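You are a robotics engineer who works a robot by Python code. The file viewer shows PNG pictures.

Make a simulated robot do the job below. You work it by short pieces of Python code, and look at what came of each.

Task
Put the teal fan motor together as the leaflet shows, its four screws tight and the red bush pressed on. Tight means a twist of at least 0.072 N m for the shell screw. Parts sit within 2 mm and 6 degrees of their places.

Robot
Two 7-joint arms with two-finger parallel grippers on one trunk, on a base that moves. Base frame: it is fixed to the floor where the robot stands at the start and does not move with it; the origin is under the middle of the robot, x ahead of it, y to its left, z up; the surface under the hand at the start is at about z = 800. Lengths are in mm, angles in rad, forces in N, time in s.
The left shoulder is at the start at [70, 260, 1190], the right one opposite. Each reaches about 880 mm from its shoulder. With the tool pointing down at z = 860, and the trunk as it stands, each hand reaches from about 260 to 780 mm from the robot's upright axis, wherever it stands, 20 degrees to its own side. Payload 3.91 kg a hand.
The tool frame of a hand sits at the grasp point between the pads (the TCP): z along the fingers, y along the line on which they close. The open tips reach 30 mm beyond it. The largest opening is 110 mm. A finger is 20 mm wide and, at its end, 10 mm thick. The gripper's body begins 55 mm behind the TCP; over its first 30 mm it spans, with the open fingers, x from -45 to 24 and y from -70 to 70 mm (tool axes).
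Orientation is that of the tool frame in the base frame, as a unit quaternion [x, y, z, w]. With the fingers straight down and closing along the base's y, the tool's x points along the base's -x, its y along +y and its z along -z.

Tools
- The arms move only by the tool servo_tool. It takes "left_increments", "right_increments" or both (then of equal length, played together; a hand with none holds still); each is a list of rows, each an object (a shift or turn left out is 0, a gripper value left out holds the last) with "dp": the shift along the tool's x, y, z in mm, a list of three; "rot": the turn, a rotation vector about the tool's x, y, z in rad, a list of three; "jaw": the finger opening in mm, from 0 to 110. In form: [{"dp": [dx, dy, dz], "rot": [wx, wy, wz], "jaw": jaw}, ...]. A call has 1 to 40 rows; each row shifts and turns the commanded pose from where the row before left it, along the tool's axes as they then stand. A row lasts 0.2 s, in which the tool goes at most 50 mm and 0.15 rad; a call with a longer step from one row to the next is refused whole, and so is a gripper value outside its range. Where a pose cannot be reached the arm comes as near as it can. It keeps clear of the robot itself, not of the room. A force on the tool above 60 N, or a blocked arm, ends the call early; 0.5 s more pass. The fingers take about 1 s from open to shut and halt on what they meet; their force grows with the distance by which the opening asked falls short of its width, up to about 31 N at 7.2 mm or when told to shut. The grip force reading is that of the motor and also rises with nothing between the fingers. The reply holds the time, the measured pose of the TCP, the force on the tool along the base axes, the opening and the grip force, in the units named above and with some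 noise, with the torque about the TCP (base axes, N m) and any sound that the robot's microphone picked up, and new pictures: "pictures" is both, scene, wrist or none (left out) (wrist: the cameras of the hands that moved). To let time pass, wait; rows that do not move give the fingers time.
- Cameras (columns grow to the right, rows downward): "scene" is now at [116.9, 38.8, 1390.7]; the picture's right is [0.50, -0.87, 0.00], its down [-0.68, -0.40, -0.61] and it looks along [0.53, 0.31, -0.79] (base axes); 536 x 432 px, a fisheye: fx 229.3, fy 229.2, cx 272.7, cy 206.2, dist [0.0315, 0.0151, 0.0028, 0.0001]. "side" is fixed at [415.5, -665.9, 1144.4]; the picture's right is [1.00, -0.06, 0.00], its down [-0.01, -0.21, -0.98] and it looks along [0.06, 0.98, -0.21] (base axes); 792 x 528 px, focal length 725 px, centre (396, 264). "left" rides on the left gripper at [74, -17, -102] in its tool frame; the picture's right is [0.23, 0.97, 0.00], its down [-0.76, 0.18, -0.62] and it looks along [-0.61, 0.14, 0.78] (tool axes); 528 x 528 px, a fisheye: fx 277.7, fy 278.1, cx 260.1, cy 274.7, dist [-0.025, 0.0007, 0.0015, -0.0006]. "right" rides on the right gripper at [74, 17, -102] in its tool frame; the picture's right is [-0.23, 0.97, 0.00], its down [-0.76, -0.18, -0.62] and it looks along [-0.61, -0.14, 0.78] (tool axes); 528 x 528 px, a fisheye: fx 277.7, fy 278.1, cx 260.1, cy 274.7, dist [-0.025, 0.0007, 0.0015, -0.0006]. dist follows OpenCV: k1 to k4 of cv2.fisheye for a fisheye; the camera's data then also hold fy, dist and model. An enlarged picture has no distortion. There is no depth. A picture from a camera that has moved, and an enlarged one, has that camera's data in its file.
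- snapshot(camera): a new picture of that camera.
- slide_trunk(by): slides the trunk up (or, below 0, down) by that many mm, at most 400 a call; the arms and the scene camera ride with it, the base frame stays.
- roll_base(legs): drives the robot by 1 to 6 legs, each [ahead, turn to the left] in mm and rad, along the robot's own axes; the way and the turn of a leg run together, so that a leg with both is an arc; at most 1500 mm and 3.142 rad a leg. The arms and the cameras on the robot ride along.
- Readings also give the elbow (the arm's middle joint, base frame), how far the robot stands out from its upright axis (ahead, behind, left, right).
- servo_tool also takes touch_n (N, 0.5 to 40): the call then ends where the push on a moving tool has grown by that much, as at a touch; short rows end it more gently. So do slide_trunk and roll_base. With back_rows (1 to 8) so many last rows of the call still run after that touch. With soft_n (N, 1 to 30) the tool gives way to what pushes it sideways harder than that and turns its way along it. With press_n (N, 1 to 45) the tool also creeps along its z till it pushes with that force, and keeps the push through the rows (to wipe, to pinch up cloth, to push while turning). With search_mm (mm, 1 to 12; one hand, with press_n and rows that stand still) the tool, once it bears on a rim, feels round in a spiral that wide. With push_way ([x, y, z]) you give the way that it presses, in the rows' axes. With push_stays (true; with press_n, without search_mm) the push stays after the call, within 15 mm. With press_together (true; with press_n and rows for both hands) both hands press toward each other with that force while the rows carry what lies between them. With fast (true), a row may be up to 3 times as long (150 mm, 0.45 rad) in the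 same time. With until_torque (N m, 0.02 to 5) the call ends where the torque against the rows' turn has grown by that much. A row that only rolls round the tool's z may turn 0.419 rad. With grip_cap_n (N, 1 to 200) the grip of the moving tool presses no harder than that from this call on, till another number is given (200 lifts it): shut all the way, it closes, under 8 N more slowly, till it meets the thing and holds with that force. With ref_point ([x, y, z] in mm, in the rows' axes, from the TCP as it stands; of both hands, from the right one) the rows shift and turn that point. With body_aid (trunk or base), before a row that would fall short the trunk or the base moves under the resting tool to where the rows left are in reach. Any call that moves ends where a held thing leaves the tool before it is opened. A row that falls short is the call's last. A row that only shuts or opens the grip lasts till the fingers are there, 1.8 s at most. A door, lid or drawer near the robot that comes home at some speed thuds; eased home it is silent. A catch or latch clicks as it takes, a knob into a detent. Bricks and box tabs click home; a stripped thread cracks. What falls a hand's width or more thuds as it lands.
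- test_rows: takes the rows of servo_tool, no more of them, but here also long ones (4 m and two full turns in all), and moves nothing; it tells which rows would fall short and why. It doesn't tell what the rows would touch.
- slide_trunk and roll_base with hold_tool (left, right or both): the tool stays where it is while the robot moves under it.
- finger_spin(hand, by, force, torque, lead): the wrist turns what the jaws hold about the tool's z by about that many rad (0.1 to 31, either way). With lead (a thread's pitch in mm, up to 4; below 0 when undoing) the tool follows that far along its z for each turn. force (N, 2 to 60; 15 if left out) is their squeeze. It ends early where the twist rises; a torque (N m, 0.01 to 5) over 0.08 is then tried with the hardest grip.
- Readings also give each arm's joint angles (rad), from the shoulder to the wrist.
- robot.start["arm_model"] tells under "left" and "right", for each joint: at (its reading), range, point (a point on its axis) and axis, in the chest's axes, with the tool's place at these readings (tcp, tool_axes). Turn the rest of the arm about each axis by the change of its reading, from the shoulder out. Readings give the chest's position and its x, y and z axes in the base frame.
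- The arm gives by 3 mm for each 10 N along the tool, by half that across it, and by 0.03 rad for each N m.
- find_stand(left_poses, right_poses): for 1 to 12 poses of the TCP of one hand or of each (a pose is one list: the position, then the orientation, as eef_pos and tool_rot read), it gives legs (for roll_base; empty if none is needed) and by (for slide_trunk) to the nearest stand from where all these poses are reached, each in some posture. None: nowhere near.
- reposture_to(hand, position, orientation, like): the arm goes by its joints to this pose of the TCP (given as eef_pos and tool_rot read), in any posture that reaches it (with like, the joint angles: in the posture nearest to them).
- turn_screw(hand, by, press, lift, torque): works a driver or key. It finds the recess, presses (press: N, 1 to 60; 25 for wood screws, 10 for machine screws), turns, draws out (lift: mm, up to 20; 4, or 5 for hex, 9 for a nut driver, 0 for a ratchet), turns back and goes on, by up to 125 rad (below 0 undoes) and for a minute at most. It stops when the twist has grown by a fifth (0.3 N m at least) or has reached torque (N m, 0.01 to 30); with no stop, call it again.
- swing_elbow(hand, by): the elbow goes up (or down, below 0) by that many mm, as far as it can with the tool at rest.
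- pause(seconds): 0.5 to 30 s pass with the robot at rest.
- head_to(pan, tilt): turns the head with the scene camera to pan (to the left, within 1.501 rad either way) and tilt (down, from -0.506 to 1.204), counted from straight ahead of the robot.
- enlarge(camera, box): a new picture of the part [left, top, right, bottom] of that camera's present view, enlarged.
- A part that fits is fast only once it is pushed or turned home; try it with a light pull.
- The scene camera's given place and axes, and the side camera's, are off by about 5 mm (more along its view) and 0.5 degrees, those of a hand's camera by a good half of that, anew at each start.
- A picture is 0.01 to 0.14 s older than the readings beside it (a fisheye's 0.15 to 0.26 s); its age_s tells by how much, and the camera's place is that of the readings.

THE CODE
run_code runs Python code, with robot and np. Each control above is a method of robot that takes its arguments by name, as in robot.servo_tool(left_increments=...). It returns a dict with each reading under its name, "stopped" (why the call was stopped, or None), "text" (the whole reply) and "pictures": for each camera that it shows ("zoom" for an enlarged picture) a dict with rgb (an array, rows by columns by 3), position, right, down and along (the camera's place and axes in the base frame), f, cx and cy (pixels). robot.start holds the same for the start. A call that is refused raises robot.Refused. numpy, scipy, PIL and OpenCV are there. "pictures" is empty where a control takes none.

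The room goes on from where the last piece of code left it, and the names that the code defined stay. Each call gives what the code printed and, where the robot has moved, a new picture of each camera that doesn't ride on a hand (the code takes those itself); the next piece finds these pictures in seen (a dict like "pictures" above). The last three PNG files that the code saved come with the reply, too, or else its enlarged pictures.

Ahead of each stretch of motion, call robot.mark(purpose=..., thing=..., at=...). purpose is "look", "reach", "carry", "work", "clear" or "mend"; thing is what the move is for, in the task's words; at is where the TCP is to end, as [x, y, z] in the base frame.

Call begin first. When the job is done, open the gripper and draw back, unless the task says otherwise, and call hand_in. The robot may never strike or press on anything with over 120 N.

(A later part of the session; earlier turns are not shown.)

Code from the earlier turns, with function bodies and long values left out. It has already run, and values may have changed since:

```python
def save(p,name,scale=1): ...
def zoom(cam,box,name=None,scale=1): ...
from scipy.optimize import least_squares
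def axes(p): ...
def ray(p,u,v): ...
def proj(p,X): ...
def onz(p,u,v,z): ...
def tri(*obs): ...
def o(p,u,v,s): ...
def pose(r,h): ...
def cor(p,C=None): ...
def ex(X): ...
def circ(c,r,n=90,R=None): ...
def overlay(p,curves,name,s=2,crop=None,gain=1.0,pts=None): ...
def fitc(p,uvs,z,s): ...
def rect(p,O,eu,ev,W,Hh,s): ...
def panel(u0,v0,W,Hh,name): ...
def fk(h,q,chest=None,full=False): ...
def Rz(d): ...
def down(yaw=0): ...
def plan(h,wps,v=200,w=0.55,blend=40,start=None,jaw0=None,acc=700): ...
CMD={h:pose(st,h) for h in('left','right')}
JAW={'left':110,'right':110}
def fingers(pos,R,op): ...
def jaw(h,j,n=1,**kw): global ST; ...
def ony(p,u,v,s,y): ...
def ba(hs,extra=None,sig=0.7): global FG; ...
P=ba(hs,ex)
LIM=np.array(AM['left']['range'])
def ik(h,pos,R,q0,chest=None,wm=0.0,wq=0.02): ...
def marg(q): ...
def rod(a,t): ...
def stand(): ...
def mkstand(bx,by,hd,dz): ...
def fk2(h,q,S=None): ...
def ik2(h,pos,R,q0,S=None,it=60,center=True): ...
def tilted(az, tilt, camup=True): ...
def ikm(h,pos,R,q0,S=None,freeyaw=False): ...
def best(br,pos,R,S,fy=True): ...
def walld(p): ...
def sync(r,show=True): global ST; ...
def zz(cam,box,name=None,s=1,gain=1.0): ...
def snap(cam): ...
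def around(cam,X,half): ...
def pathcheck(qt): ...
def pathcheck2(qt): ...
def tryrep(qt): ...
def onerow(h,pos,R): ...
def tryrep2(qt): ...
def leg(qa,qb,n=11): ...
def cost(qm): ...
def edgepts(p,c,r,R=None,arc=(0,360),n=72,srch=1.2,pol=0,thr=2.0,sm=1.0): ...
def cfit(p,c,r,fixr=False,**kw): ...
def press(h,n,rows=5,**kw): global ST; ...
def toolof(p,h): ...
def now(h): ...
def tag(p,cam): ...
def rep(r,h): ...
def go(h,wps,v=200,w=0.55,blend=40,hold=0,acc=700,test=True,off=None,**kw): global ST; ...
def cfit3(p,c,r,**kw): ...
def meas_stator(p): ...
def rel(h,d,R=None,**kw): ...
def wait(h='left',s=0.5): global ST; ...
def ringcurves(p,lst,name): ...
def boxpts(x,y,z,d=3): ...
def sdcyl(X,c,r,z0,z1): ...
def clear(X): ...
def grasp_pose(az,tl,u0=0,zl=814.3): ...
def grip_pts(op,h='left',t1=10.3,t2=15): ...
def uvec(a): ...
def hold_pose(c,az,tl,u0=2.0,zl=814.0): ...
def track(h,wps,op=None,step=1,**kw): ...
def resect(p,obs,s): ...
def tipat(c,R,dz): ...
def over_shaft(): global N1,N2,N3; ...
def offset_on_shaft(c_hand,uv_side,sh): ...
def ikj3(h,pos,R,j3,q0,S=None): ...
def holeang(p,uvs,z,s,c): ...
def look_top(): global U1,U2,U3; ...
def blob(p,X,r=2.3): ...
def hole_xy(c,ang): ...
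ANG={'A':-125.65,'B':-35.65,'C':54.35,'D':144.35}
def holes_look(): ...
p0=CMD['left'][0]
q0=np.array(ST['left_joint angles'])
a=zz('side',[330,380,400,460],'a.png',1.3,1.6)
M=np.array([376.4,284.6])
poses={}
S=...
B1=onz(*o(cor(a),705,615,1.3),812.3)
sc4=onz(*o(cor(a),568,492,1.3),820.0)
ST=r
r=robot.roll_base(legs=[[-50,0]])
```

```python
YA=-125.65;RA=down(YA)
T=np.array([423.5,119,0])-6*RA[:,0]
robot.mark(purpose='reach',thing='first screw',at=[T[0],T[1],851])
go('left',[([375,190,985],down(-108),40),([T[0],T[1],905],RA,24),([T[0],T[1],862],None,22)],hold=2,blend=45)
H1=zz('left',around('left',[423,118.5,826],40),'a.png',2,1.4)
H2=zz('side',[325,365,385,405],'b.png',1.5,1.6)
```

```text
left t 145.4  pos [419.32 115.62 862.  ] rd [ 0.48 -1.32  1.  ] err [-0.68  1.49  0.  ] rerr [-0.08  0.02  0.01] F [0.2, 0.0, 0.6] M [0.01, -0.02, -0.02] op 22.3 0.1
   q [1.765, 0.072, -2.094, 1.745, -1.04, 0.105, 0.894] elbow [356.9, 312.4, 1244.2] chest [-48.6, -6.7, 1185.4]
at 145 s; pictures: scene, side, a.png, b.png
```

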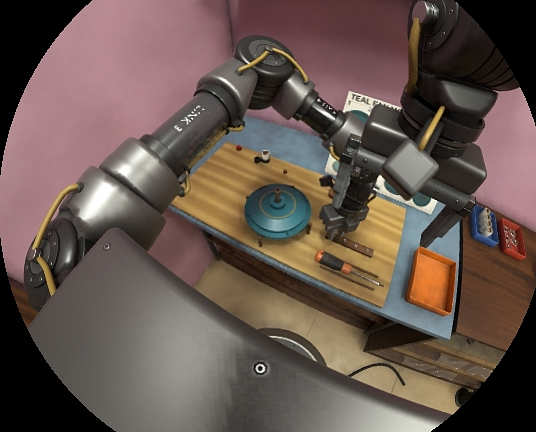

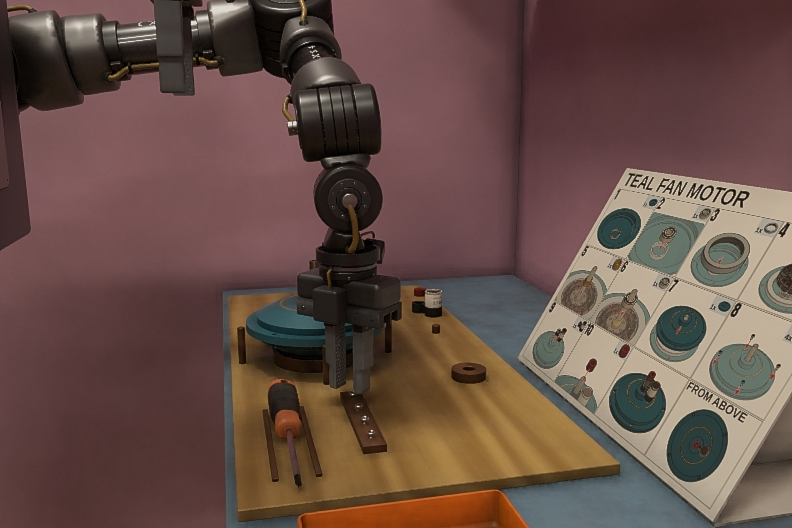

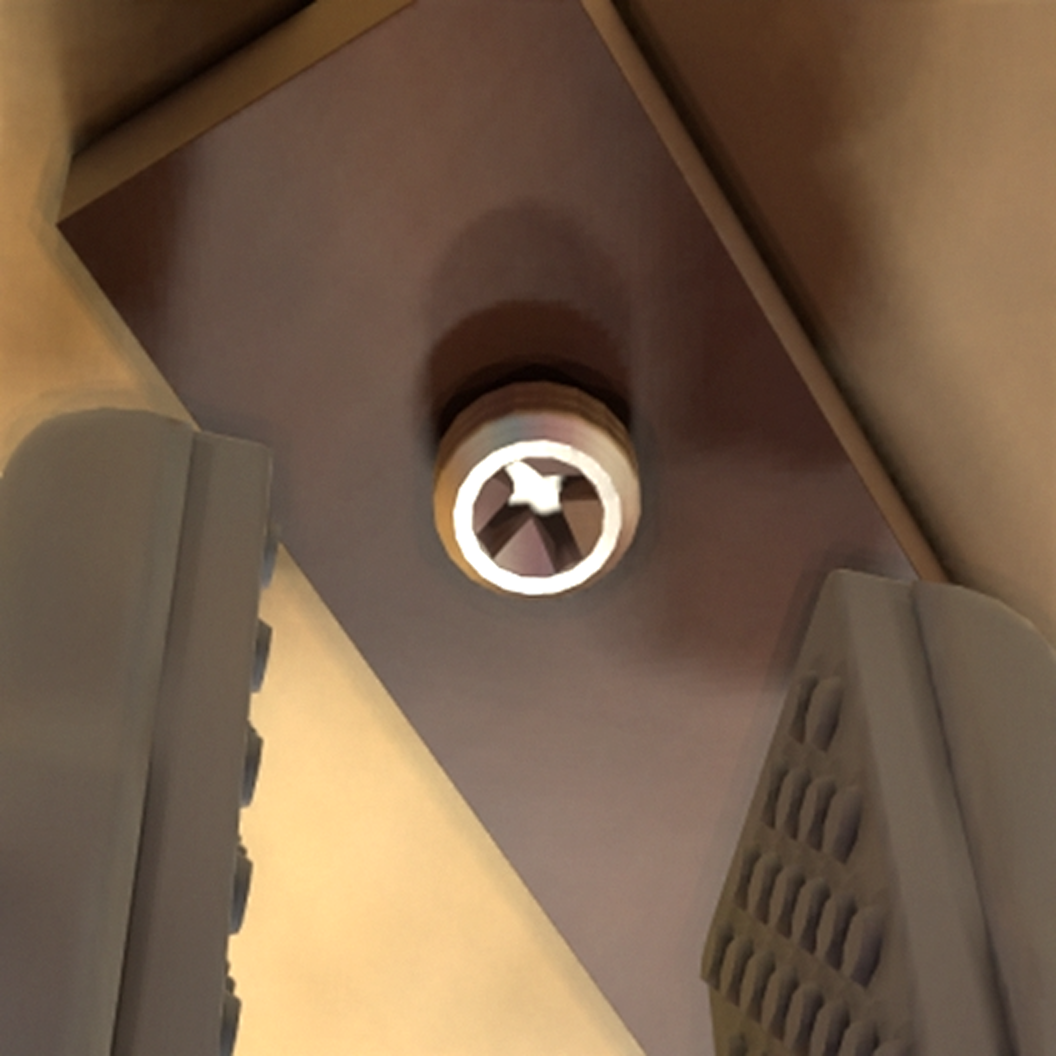

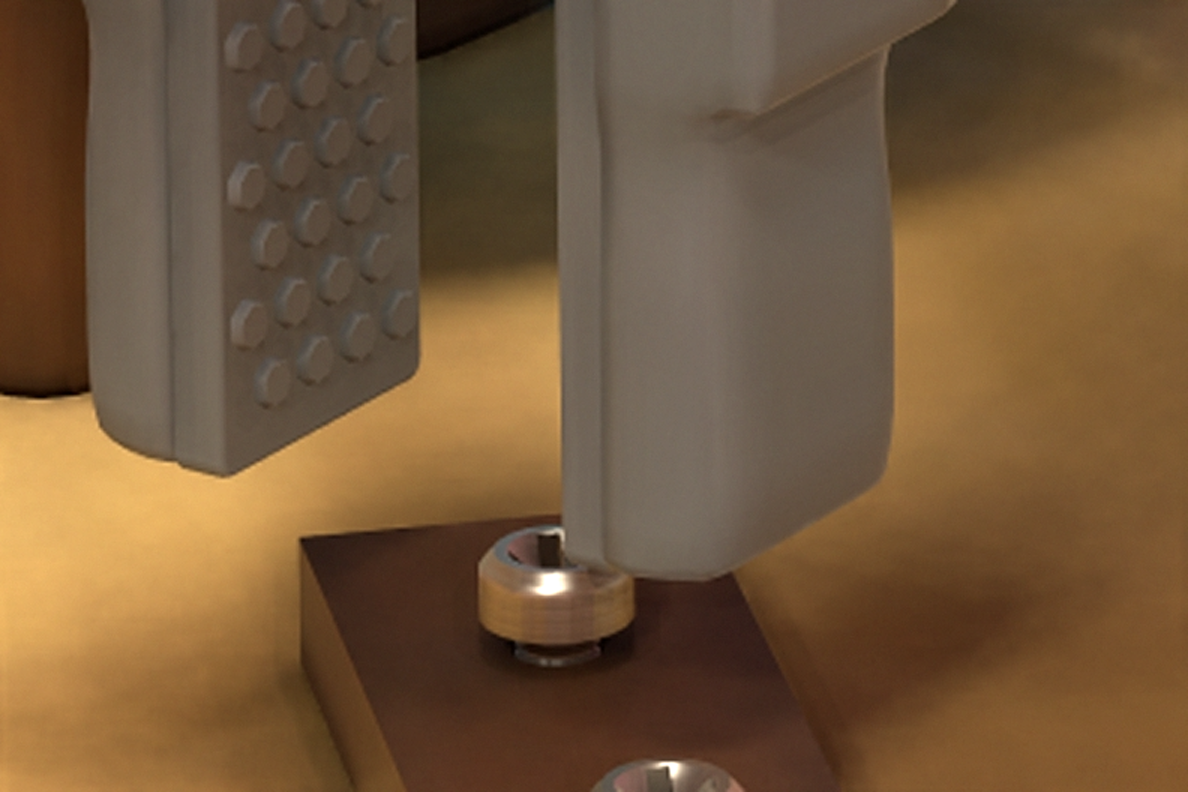

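```python
def intool(p,X): return p['tool'][1].T@(np.array(X)-p['tool'][0])
X=onz(*o(cor(H1),537,517,2),826.5);print(X,intool(H1,X))
print(tri(o(cor(H1),537,517,2),o(cor(H2),556,548,1.5)))
# pad corners of the far finger (tool y<0), seen from the side
p,R=H1['tool']
for c,uv in [((-10,-11.8,28.2),(227,477)),((10,-11.8,28.2),(418,372))]:
    W=p+R@np.array(c);print(W,ony(H2,*uv,1.5,W[1]))
for uv in [(271,447),(838,570)]:
    a,d=ray(*o(cor(H1),*uv,2));a=intool(H1,a);d=R.T@d;print(a+d*(28.2-a[2])/d[2])
```

```text
[423.77 120.32 826.5 ] [ 6.46  0.86 35.5 ]
(array([423.25, 119.66, 825.1 ]), array([0.29, 0.29]))
[403.9  114.33 833.81] [404.04 114.33 832.21]
[415.55 130.58 833.79] [415.08 130.58 831.96]
[ 10.49 -11.46  28.2 ]
[10.46 12.63 28.2 ]
at 145 s; pictures: none, as the robot has not moved
```

```python
rel('left',RA@[0.2,0.3,9.7],v=60)
jaw('left',0,2)
H1=zz('left',around('left',[423,118.5,826],30),'a.png',1.5,1.4)
H2=zz('side',[325,365,385,405],'b.png',1.2,1.6)
```

```text
left t 146.1  pos [419.2  114.14 855.05] rd [-1.1   0.66 -1.25] err [-0.48 -1.46  2.75] rerr [-0.    0.1   0.04] F [0.1, -0.6, -0.1] M [0.04, 0.02, 0.02] op 22.3 0.1
   q [1.747, 0.066, -2.1, 1.738, -1.035, 0.091, 0.892] elbow [357.2, 312.1, 1236.3] chest [-48.5, -6.7, 1185.5]
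left t 147.1  pos [419.25 114.05 854.73] rd [-1.05  0.55 -1.23] err [-0.43 -1.55  2.43] rerr [0.   0.07 0.03] F [1.0, 1.0, 0.2] M [0.01, -0.02, 0.03] op 7.4 30.8
   q [1.745, 0.066, -2.1, 1.737, -1.035, 0.089, 0.892] elbow [357.2, 312.1, 1236.3] chest [-48.5, -6.7, 1185.4]
at 147 s; pictures: scene, side, a.png, b.png
```

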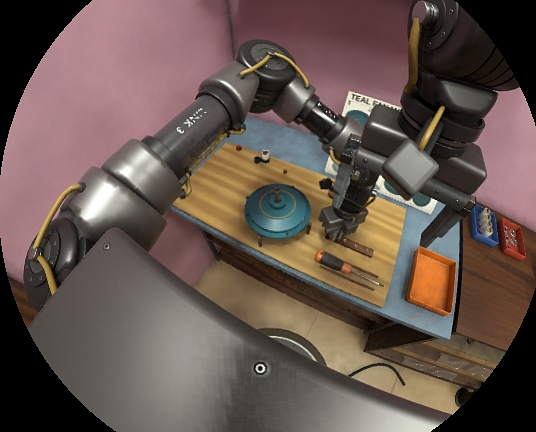

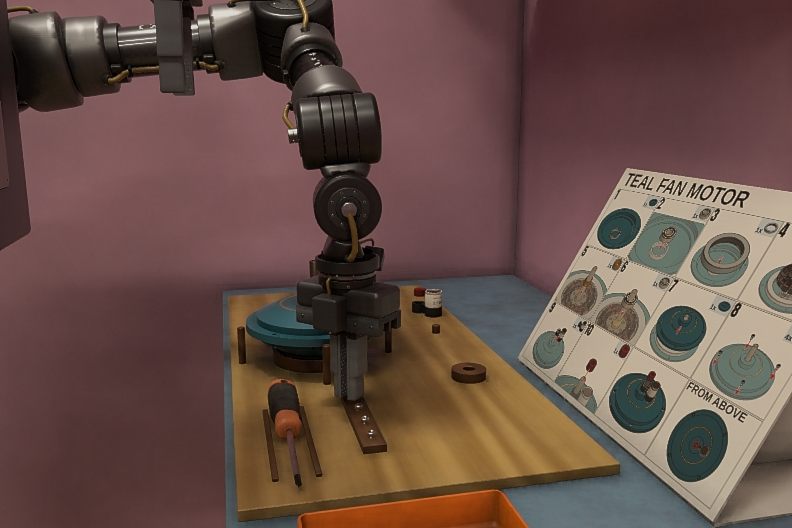

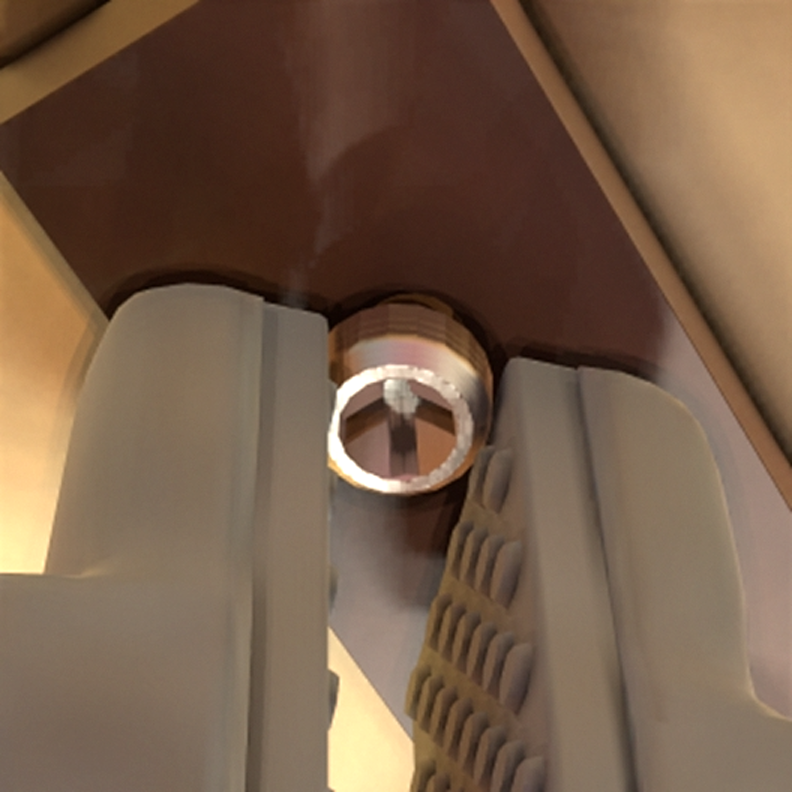

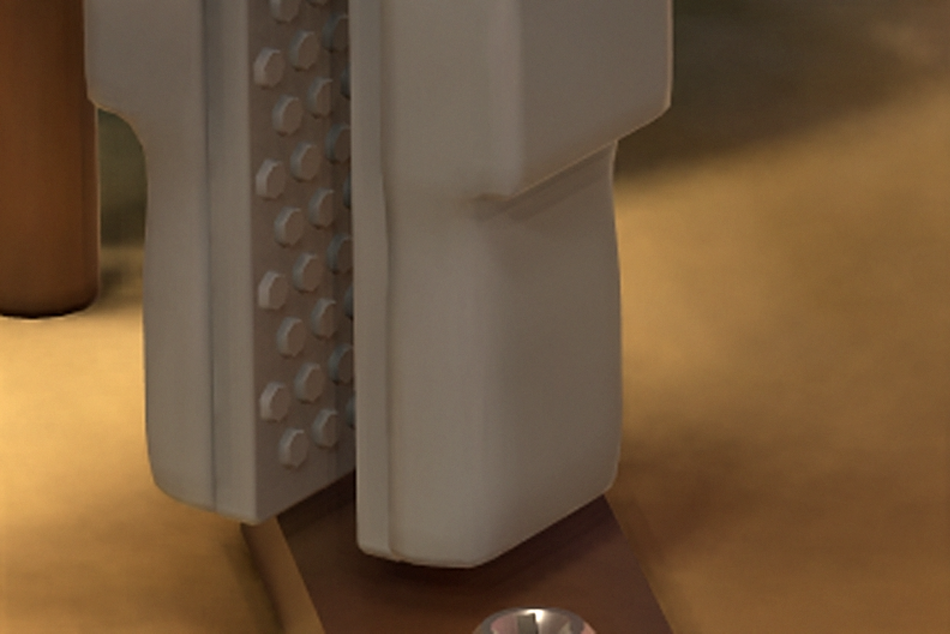

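```python
p,R=H1['tool']
for c,uv in [((-10,-4.4,28.2),(258,524)),((-10,4.4,28.2),(358,550))]:
    W=p+R@np.array(c);print(W,ony(H2,*uv,1.2,W[1]))
def tray(p,u,v,s):
    a,d=ray(*o(cor(p),u,v,s));return intool(p,a),p['tool'][1].T@d
def tz(p,u,v,s,z):
    a,d=tray(p,u,v,s);return a+d*(z-a[2])/d[2]
for z in (24,25,26,27,28): print(tz(H1,401,430,1.5,z))
print(tz(H1,326,317,1.5,28.2),tz(H1,514,357,1.5,28.2))
```

```text
[409.81 108.49 826.54] [409.41 108.49 823.53]
[416.96 103.36 826.53] [416.55 103.36 823.46]
[ 7.6   0.17 24.  ]
[ 7.09  0.32 25.  ]
[ 6.57  0.47 26.  ]
[ 6.06  0.62 27.  ]
[ 5.55  0.77 28.  ]
[10.47 -4.15 28.2 ] [10.5   5.16 28.2 ]
at 147 s; pictures: none, as the robot has not moved
```

```python
HA=hole_xy([376.6,285.3],ANG['A']);T=HA-RA@[7.0,0.4,0]
robot.mark(purpose='carry',thing='first screw',at=[T[0],T[1],905])
p=now('left')[0]
go('left',[(p+[0,0,45],None),([370,160,935],None),([T[0]-1,T[1]-1.5,930],None),([T[0],T[1],913],None)],hold=2,blend=25,v=170)
def look_in(k,name=('a.png','b.png')):
    Hh=hole_xy([376.6,285.3],ANG[k])
    a=zz('left',around('left',Hh+[0,0,4],24),name[0],2,1.6)
    b=zz('side',around('side',Hh+[0,0,5],16),name[1],1.4,2.0) if k in 'AB' else zz('scene',around('scene',Hh+[0,0,5],14),name[1],1.4,2.0)
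    return a,b
H1,H2=look_in('A')
```

```text
left t 149.4  pos [321.61 207.61 910.63] rd [-2.51 -0.41  1.47] err [-0.17 -1.95 -2.37] rerr [ 0.12 -0.05  0.15] F [-0.6, -0.1, 0.8] M [0.0, 0.02, -0.01] op 7.4 31.2
   q [1.89, 0.36, -2.072, 2.269, -1.089, -0.005, 1.075] elbow [317.6, 414.6, 1289.8] chest [-48.9, -6.6, 1185.9]
at 149 s; pictures: scene, side, a.png, b.png
```

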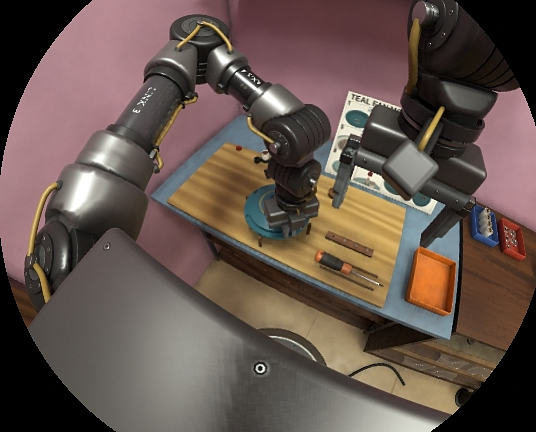

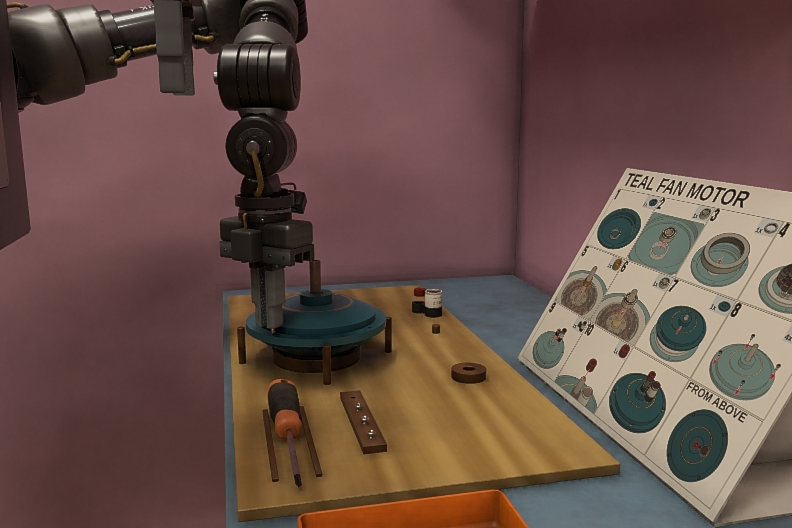

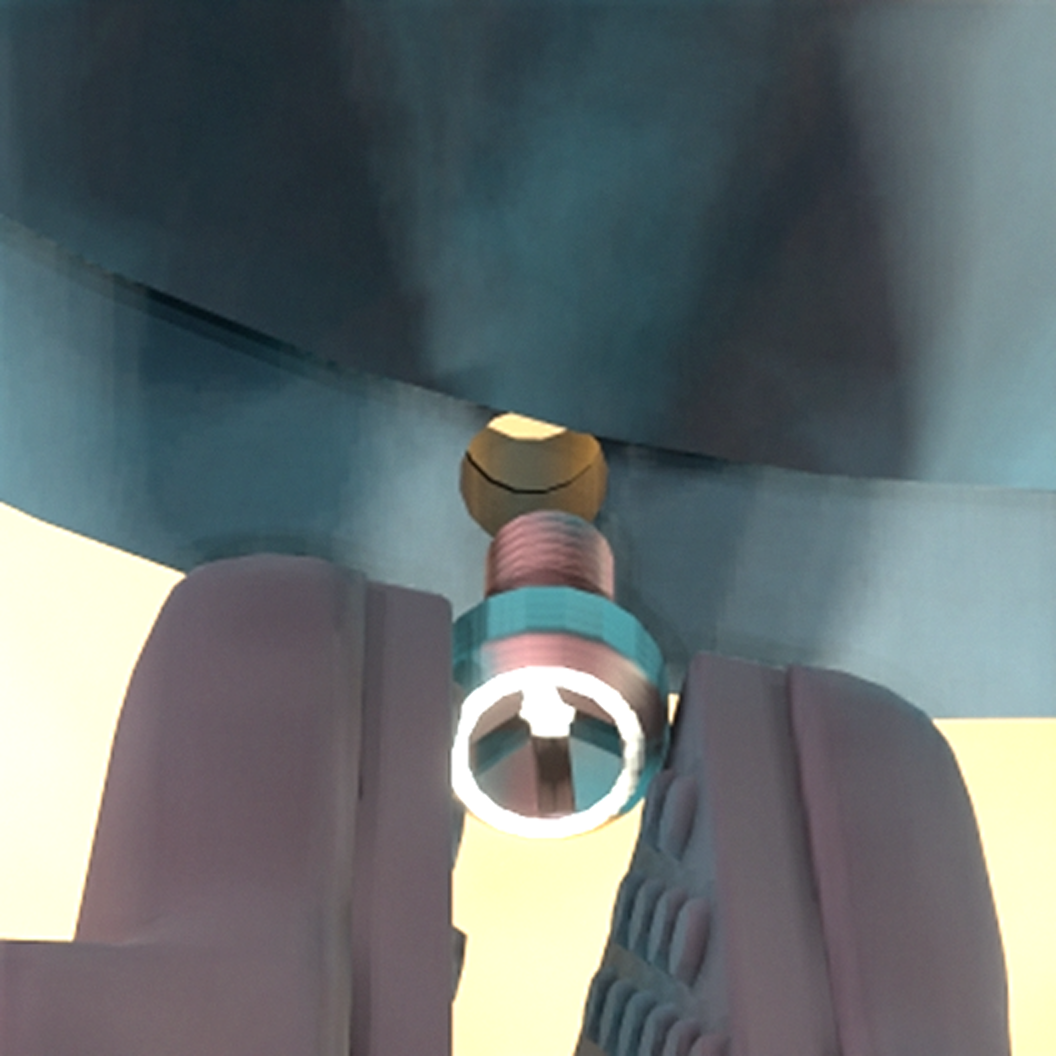

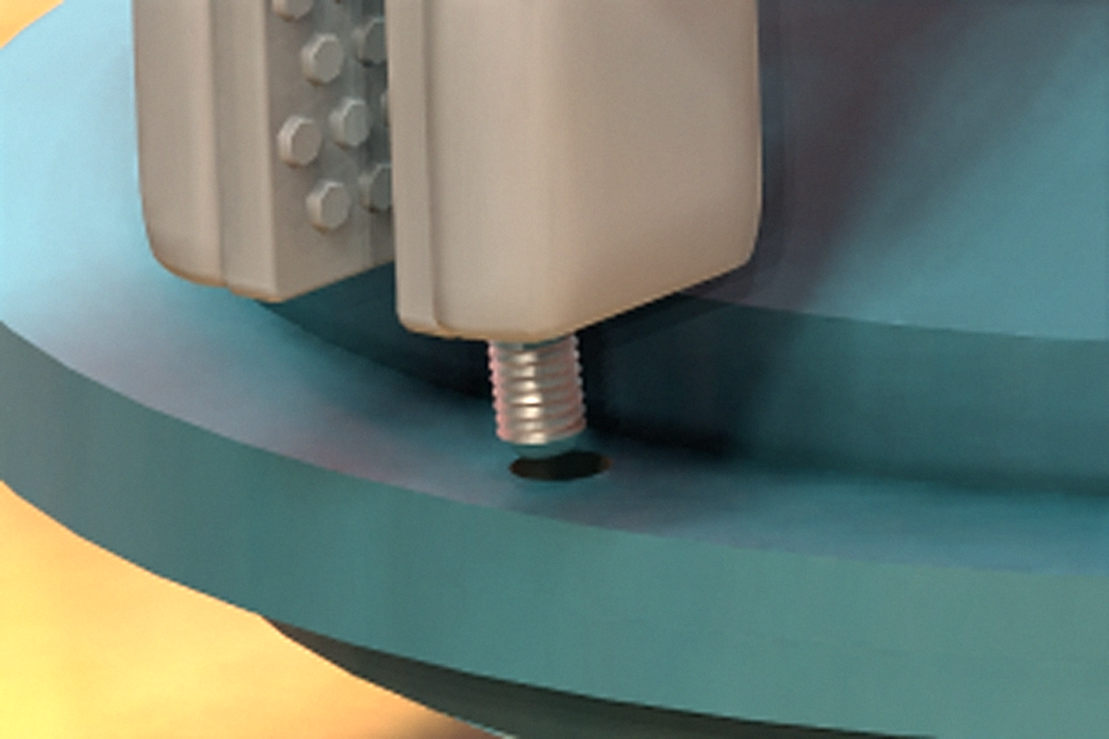

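```python
def reltri(h1,uvh1,uvt1,s1,h2,uvh2,uvt2,s2,Hh,dzcam=0):
    """tip minus hole from two views; each camera is shifted so that it sees the hole where Hh is"""
    rs=[]
    for p,uh,ut,s in((h1,uvh1,uvt1,s1),(h2,uvh2,uvt2,s2)):
        a,d=ray(*o(cor(p),*uh,s));L=(Hh-a)@d;a2=Hh-L*d
        rs.append((a2,ray(*o(cor(p),*ut,s))[1]))
    A=np.zeros((3,3));b=np.zeros(3)
    for a,d in rs:
        Mx=np.eye(3)-np.outer(d,d);A+=Mx;b+=Mx@a
    X=np.linalg.solve(A,b)
    return X-Hh,[round(float(np.linalg.norm(np.cross(X-a,d))),2) for a,d in rs]
print(onz(*o(cor(H1),533,473,2),868),onz(*o(cor(H2),560,465,1.4),868))
d,e=reltri(H1,(533,473),(549,570),2,H2,(560,465),(542,428),1.4,HA);print(d,e,RA.T@d)
print('hole in tool',intool(H1,onz(*o(cor(H1),533,473,2),868)))
for z in (36,37,38,39,40): print(tz(H1,549,570,2,z))
print('top',tz(H1,547,752,2,25.2))
p,R=H1['tool']
for c,uv in [((-10,-4.4,28.2),(276,303)),((-10,4.4,28.2),(399,323))]:
    W=p+R@np.array(c);print(W,ony(H2,*uv,1.4,W[1]))
W=p+R@np.array([7.3,.4,38]);print(W,ony(H2,542,428,1.4,W[1]),ony(H2,534,345,1.4,W[1]),ony(H2,541,452,1.4,W[1]))
```

```text
[326.72 215.8  868.  ] [325.76 213.72 868.  ]
[-0.55 -2.7   3.02] [0.09, 0.09] [-2.52  1.13 -3.02]
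hole in tool [ 9.54 -0.57 42.65]
[ 8.76  0.12 36.  ]
[ 8.3   0.26 37.  ]
[ 7.84  0.39 38.  ]
[ 7.39  0.53 39.  ]
[ 6.93  0.67 40.  ]
top [ 6.83  0.29 25.2 ]
[312.24 202.08 882.41] [311.76 202.08 881.33]
[319.41 196.97 882.4 ] [319.02 196.97 881.58]
[326.21 213.4  872.64] [324.87 213.4  870.29] [324.6  213.4  875.14] [324.76 213.4  868.88]
at 149 s; pictures: none, as the robot has not moved
```

```python
rel('left',[0.55,2.7,0.3],v=40,hold=2)
H1,H2=look_in('A')
```

```text
left t 150.0  pos [322.72 210.36 913.04] rd [-2.32  0.14 -0.54] err [0.56 0.05 2.11] rerr [0.07 0.04 0.04] F [0.6, 0.1, 0.4] M [0.04, 0.02, 0.01] op 7.4 31.3
   q [1.894, 0.37, -2.072, 2.271, -1.091, -0.003, 1.065] elbow [311.3, 419.7, 1286.5] chest [-48.7, -6.4, 1185.9]
at 150 s; pictures: scene, side, a.png, b.png
```

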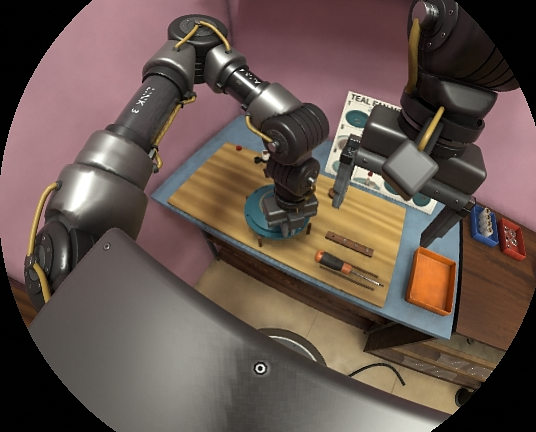

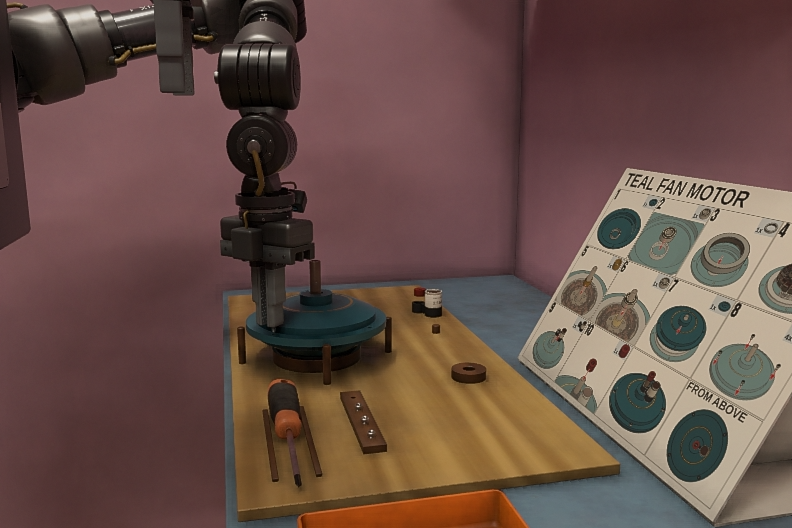

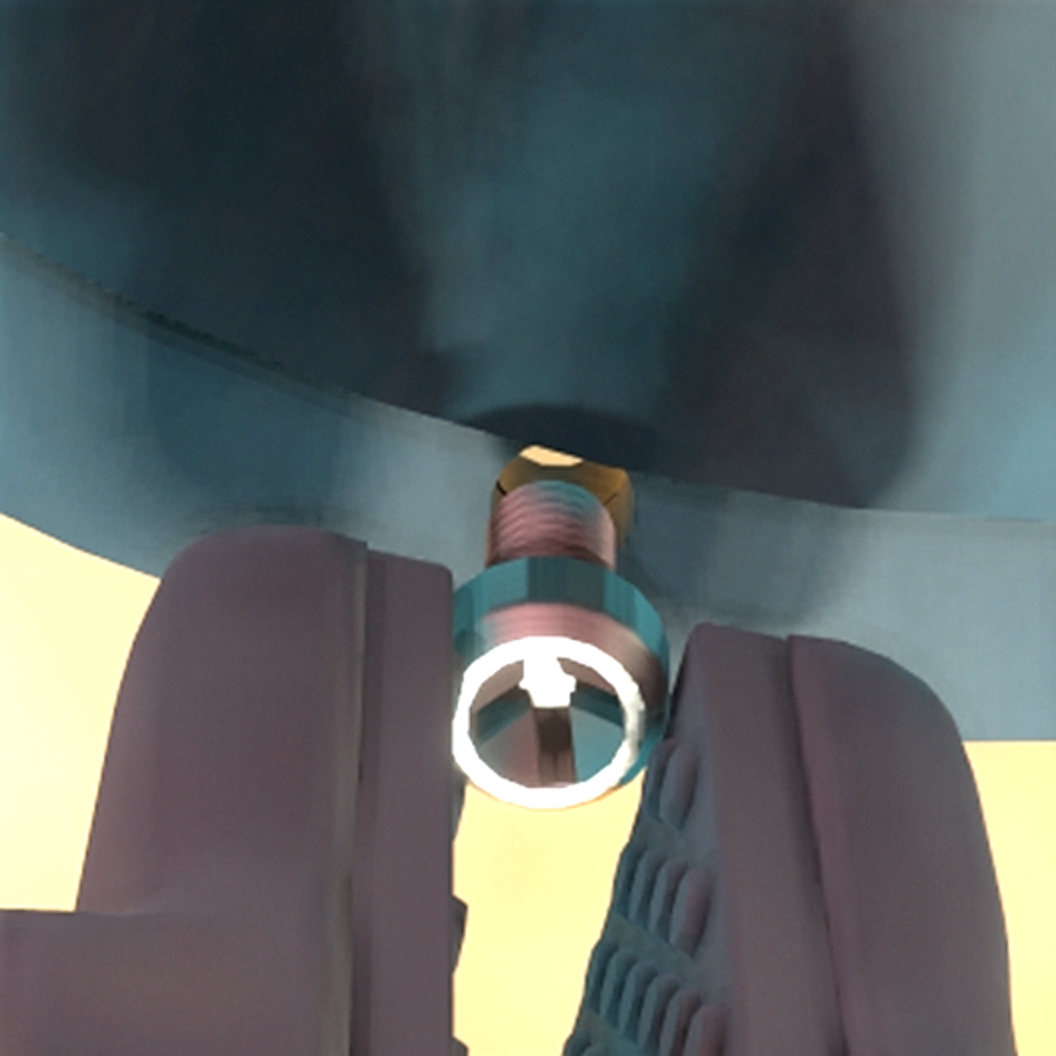

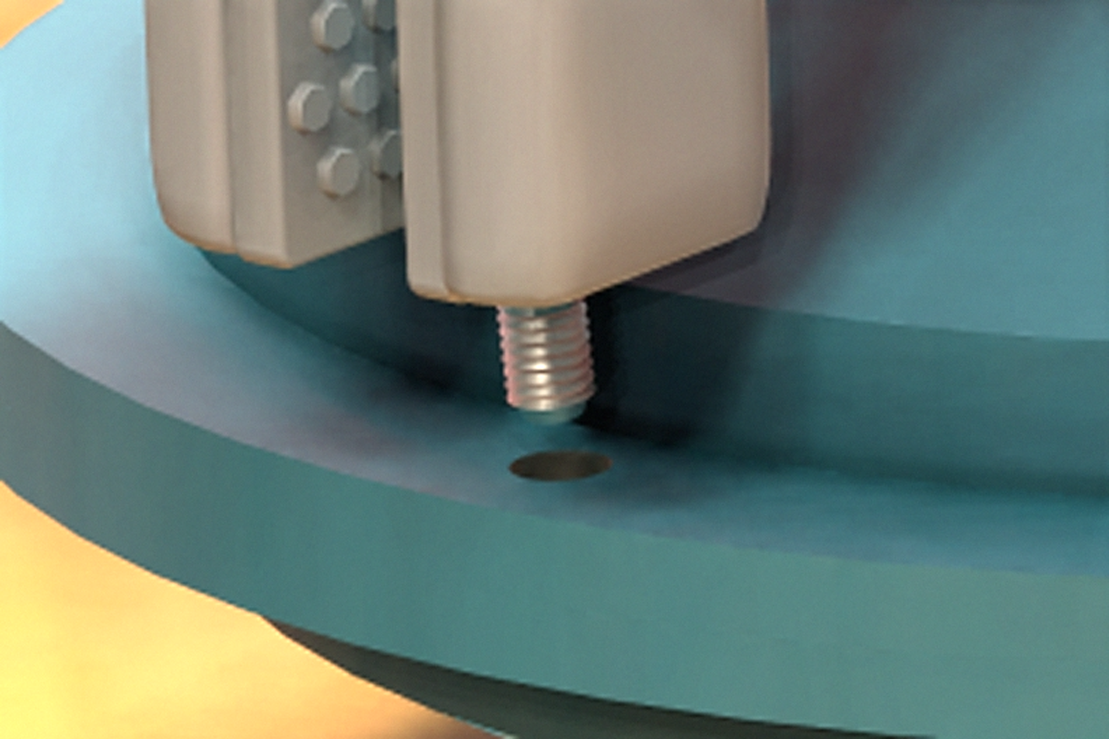

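```python
d,e=reltri(H1,(563,504),(551,541),2,H2,(560,465),(552,395),1.4,HA);print(d,e,RA.T@d)
print('hole in tool',intool(H1,onz(*o(cor(H1),563,504,2),868)))
```

```text
[-0.38  0.49  3.97] [0.03, 0.03] [ 0.17 -0.59 -3.97]
hole in tool [ 6.24  1.47 45.04]
at 150 s; pictures: none, as the robot has not moved
```

```python
def steps(h,ds,**kw):
    global ST
    R=CMD[h][1];p=now(h)[0]
    r=robot.servo_tool(**{h+'_increments':[{'dp':[float(x) for x in R.T@np.array(d,float)]} for d in ds]},**kw);ST=r
    CMD[h]=(p+np.sum(ds,0),R);rep(r,h);return r
steps('left',[[.35,-.4,-1]]+[[0,0,-1.5]]*6,touch_n=3)
wait()
H1,H2=look_in('A')
```

```text
left t 152.2 STOP pos [323.29 211.83 901.73] rd [-1.09 -0.73  1.67] err [ 0.22  1.86 -1.31] rerr [-0.04 -0.05  0.13] F [0.4, -3.0, -0.2] M [-0.06, 0.01, -0.01] op 7.4 31.4
   q [1.869, 0.374, -2.082, 2.262, -1.086, -0.03, 1.052] elbow [318.0, 421.4, 1276.8] chest [-48.4, -7.0, 1185.9]
   >> stopped in row 7 (left hand): the force on the tool changed by as much as was asked; the commanded pose now lies on the row's line, as far along as the tool got
left t 152.7  pos [323.29 211.84 901.72] rd [-1.09 -0.74  1.68] err [ 0.22  1.87 -1.32] rerr [-0.04 -0.05  0.12] F [1.2, -2.0, -0.7] M [-0.07, -0.01, -0.01] op 7.4 30.9
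   q [1.869, 0.374, -2.082, 2.262, -1.086, -0.03, 1.052] elbow [318.0, 421.4, 1276.8] chest [-48.4, -7.0, 1185.9]
at 153 s; pictures: scene, side, a.png, b.png
```

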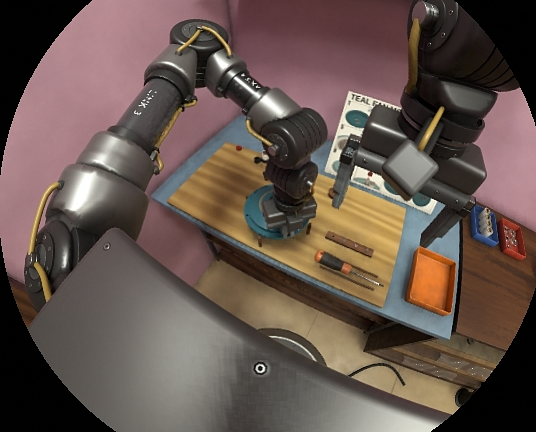

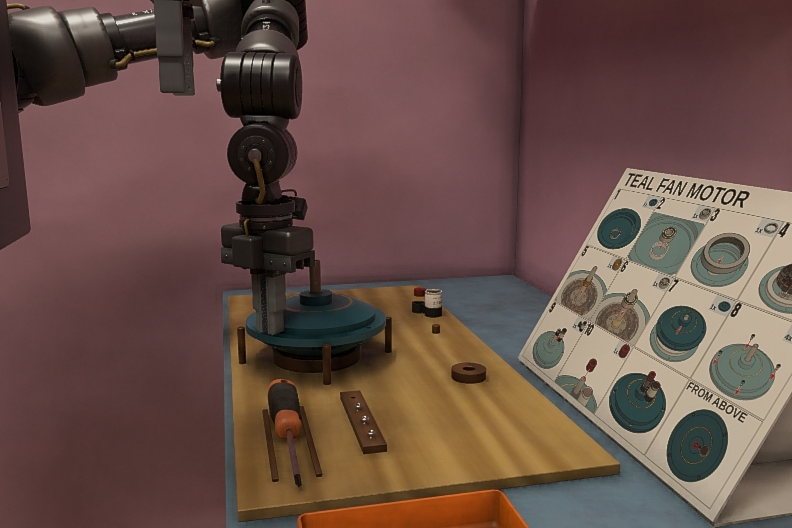

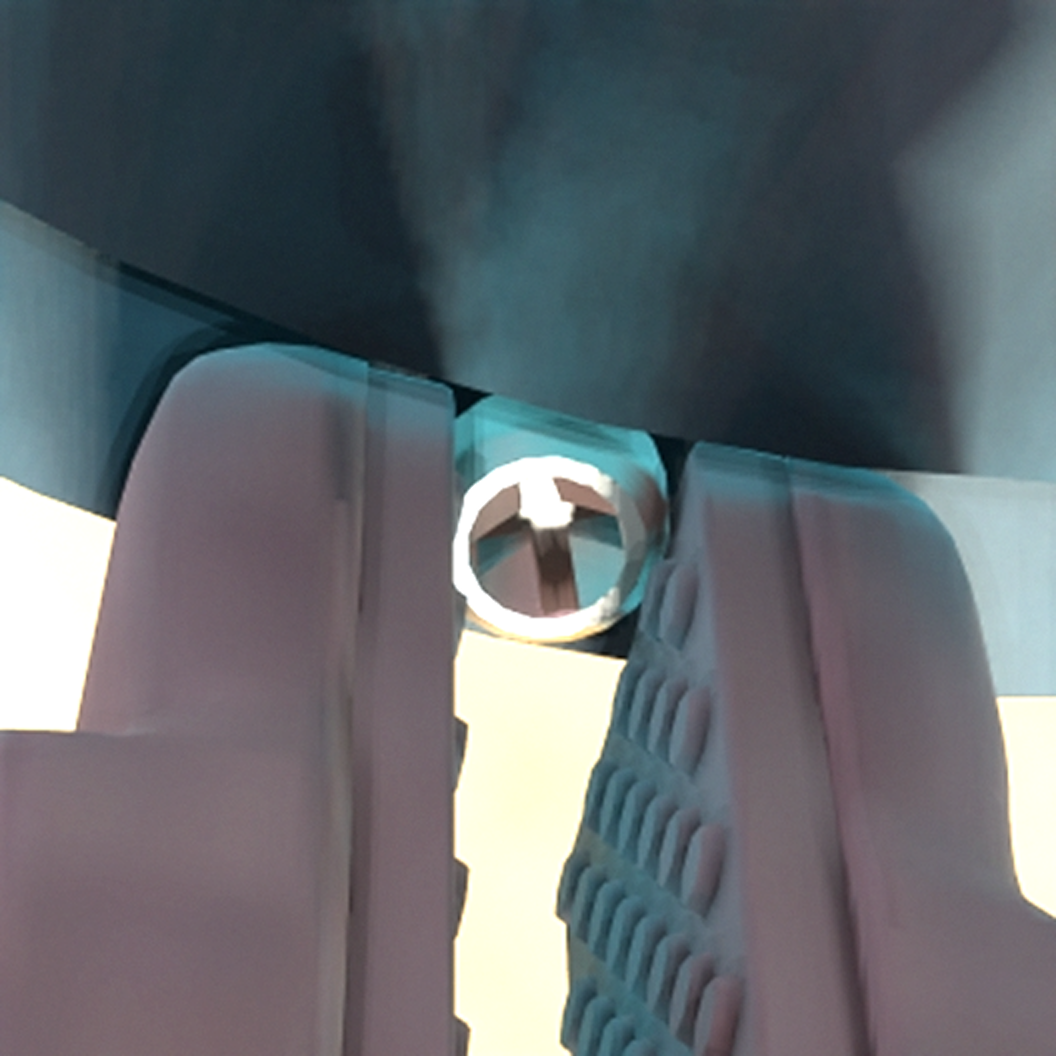

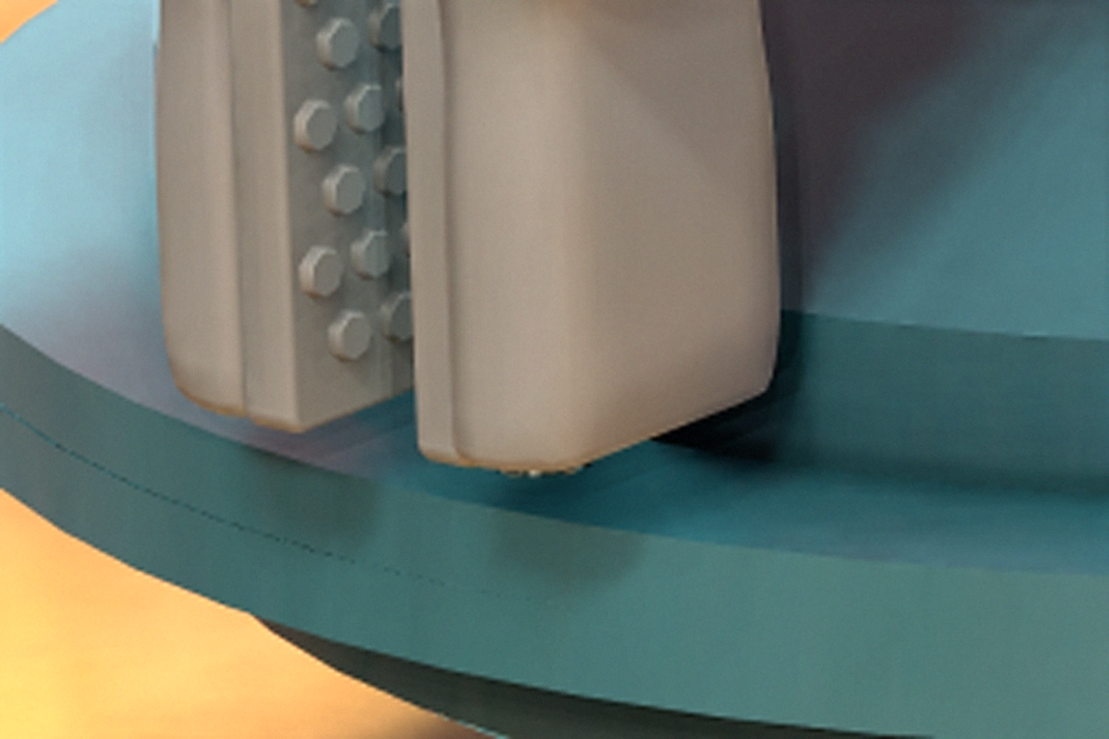

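```python
robot.mark(purpose='clear',thing='first screw',at=[323,211,930])
jaw('left',18,1)
R2=down(-81)
T=np.array([429.2,85.3,0])-7*R2[:,0]
robot.mark(purpose='reach',thing='second screw',at=[T[0],T[1],852])
p=now('left')[0]
go('left',[(p+[-.5,-1,35],None),([375,145,935],down(-103)),([T[0],T[1],905],R2),([T[0],T[1],862],None)],hold=2,blend=22,v=180)
def look_rack(k):
    a=zz('left',around('left',P[k]+[0.5,1,1],36),'a.png',1.6,1.4)
    b=zz('side',around('side',P[k]+[0,0,5],20),'b.png',1.2,1.6)
    return a,b
H1,H2=look_rack('sc2')
zz('side',around('side',HA+[0,0,5],16),'c.png',1,2.0);
```

```text
left t 153.5  pos [322.31 212.4  902.9 ] rd [0.19 0.5  0.3 ] err [-0.76  2.43 -0.13] rerr [-0.19 -0.06  0.06] F [-0.1, 0.0, -0.1] M [0.0, -0.01, -0.03] op 18.5 0.0
   q [1.871, 0.375, -2.082, 2.264, -1.087, -0.028, 1.051] elbow [316.4, 418.9, 1278.2] chest [-48.5, -6.8, 1185.9]
left t 156.4  pos [429.92  77.53 861.65] rd [-1.12 -1.03  0.35] err [-0.37 -0.85 -0.35] rerr [0.09 0.08 0.18] F [0.0, -0.6, -0.3] M [0.01, -0.01, 0.02] op 18.5 0.2
   q [1.728, -0.016, -2.037, 1.63, -1.096, 0.131, 1.663] elbow [359.8, 277.7, 1232.3] chest [-48.5, -5.5, 1185.8]
at 156 s; pictures: scene, side, a.png, b.png, c.png
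```

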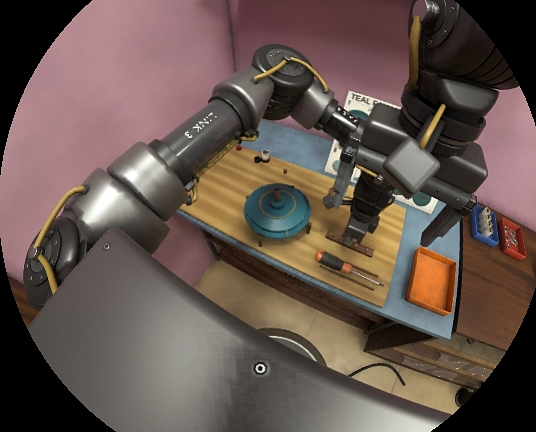

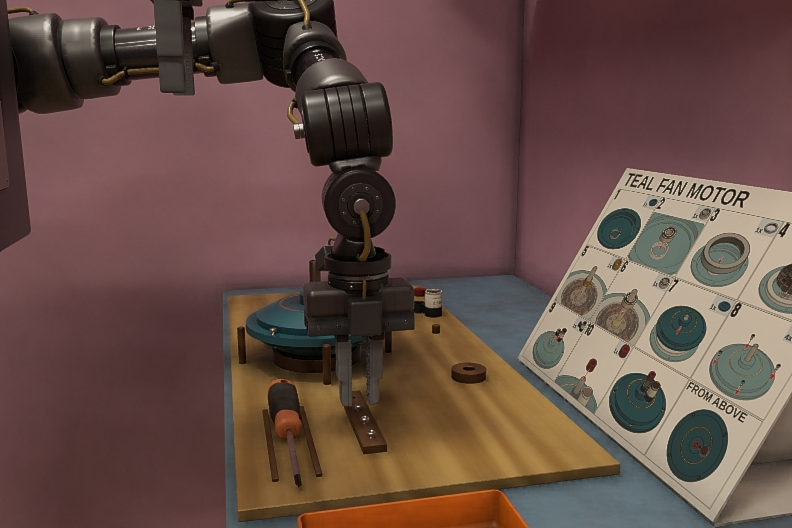

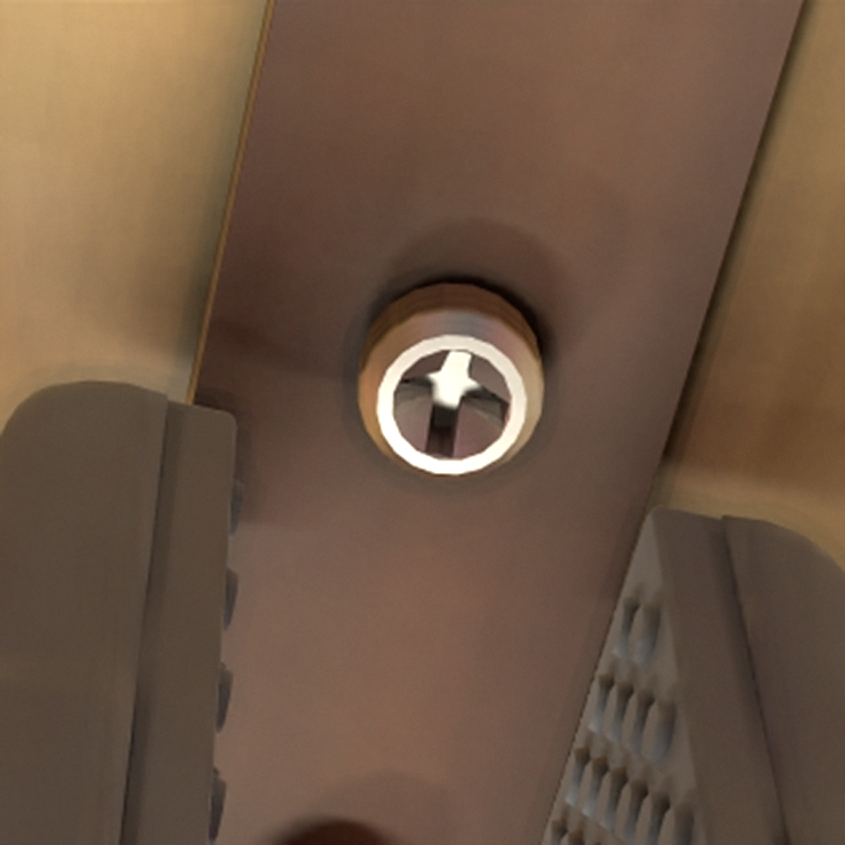

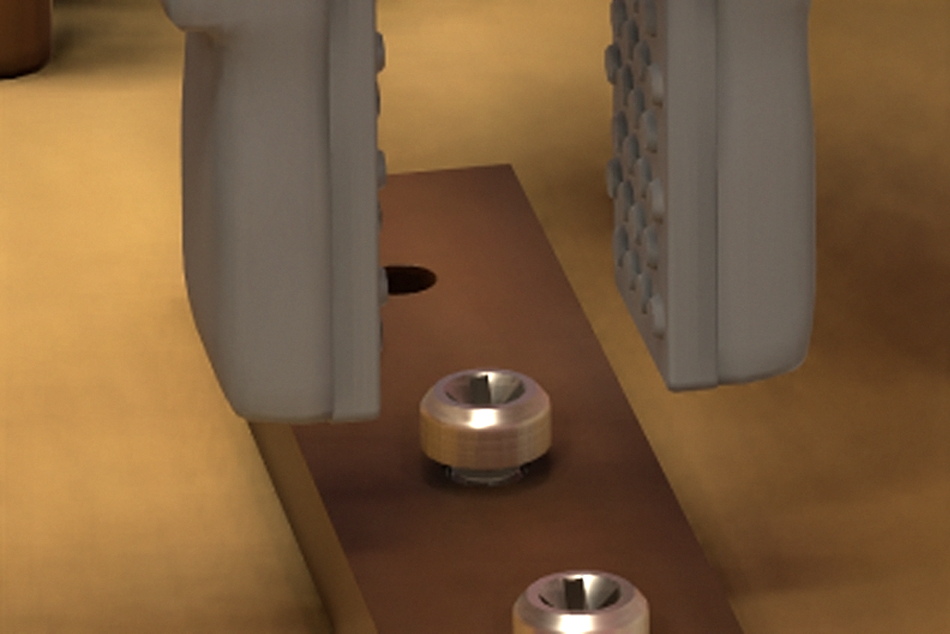

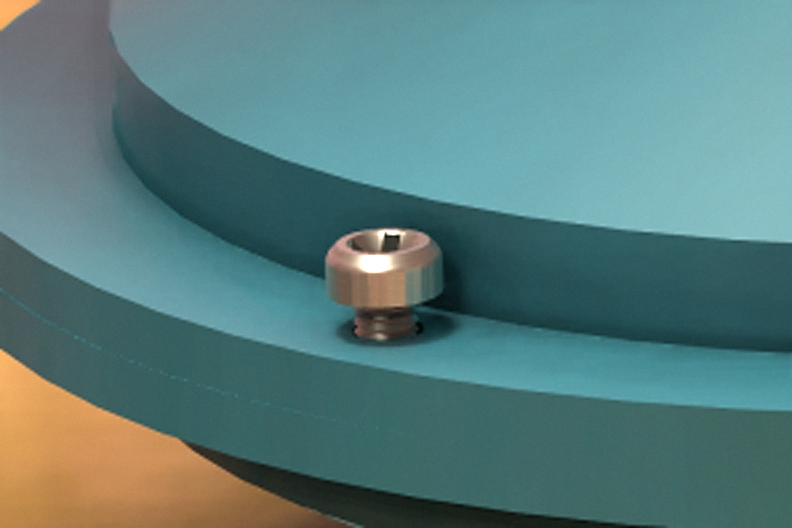

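```python
def fuse(Hc,uvh,s1,Sd,uvs,s2,z,corners,X=None):
    """target (seen by hand cam at uvh, by side cam at uvs on height z) in the tool frame; corners: [(tool xyz, side uv)]"""
    if X is None: X=onz(*o(cor(Sd),*uvs,s2),z)
    p,R=Hc['tool'];qh=cor(Hc);qs=cor(Sd)
    def mm(q,W,uv,s):
        a,d=ray(*o(q,*uv,s));return np.cross(W-a,d)
    def f(d):
        return np.concatenate([mm(qh,X-d,uvh,s1)]+[mm(qs,p+d+R@np.array(c),uv,s2) for c,uv in corners])
    r=least_squares(f,np.zeros(3));t=R.T@(X-p-r.x)
    print('X',X,'hand off',r.x,'res',np.abs(r.fun).max().round(2),'in tool',t);return t
t=fuse(H1,(451,404),1.6,H2,(485,388),1.2,826.5,[((-10.3,-9.3,28.2),(378,417)),((-10.3,10.3,28.2),(668,388))])
```

```text
X [428.58  81.7  826.5 ] hand off [-1.02 -5.84  0.47] res 0.3 in tool [ 9.87  1.32 35.64]
at 156 s; pictures: none, as the robot has not moved
```

```python
d=R2@(t-[6.8,.4,24.8]);p=now('left')[0]
go('left',[(p+[d[0],d[1],-5],None),(p+d,None)],v=60,blend=3)
jaw('left',0,2)
H1,H2=look_rack('sc2')
```

```text
left t 157.3  pos [430.89  79.34 851.52] rd [-1.19 -0.64  1.08] err [ 0.54 -1.37  0.7 ] rerr [0.02 0.11 0.02] F [-0.4, 0.3, 0.6] M [0.02, 0.03, 0.0] op 18.5 0.0
   q [1.709, -0.012, -2.047, 1.62, -1.087, 0.115, 1.649] elbow [359.8, 280.5, 1222.0] chest [-48.7, -5.9, 1185.8]
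left t 158.1  pos [430.81  79.66 852.07] rd [-0.41 -0.36 -0.37] err [ 0.46 -1.05  1.25] rerr [0.14 0.11 0.06] F [0.3, -0.7, 0.1] M [0.0, -0.01, 0.03] op 8.0 30.9
   q [1.709, -0.012, -2.047, 1.621, -1.087, 0.117, 1.649] elbow [359.8, 280.5, 1222.0] chest [-48.6, -5.6, 1185.8]
at 158 s; pictures: scene, side, a.png, b.png
```

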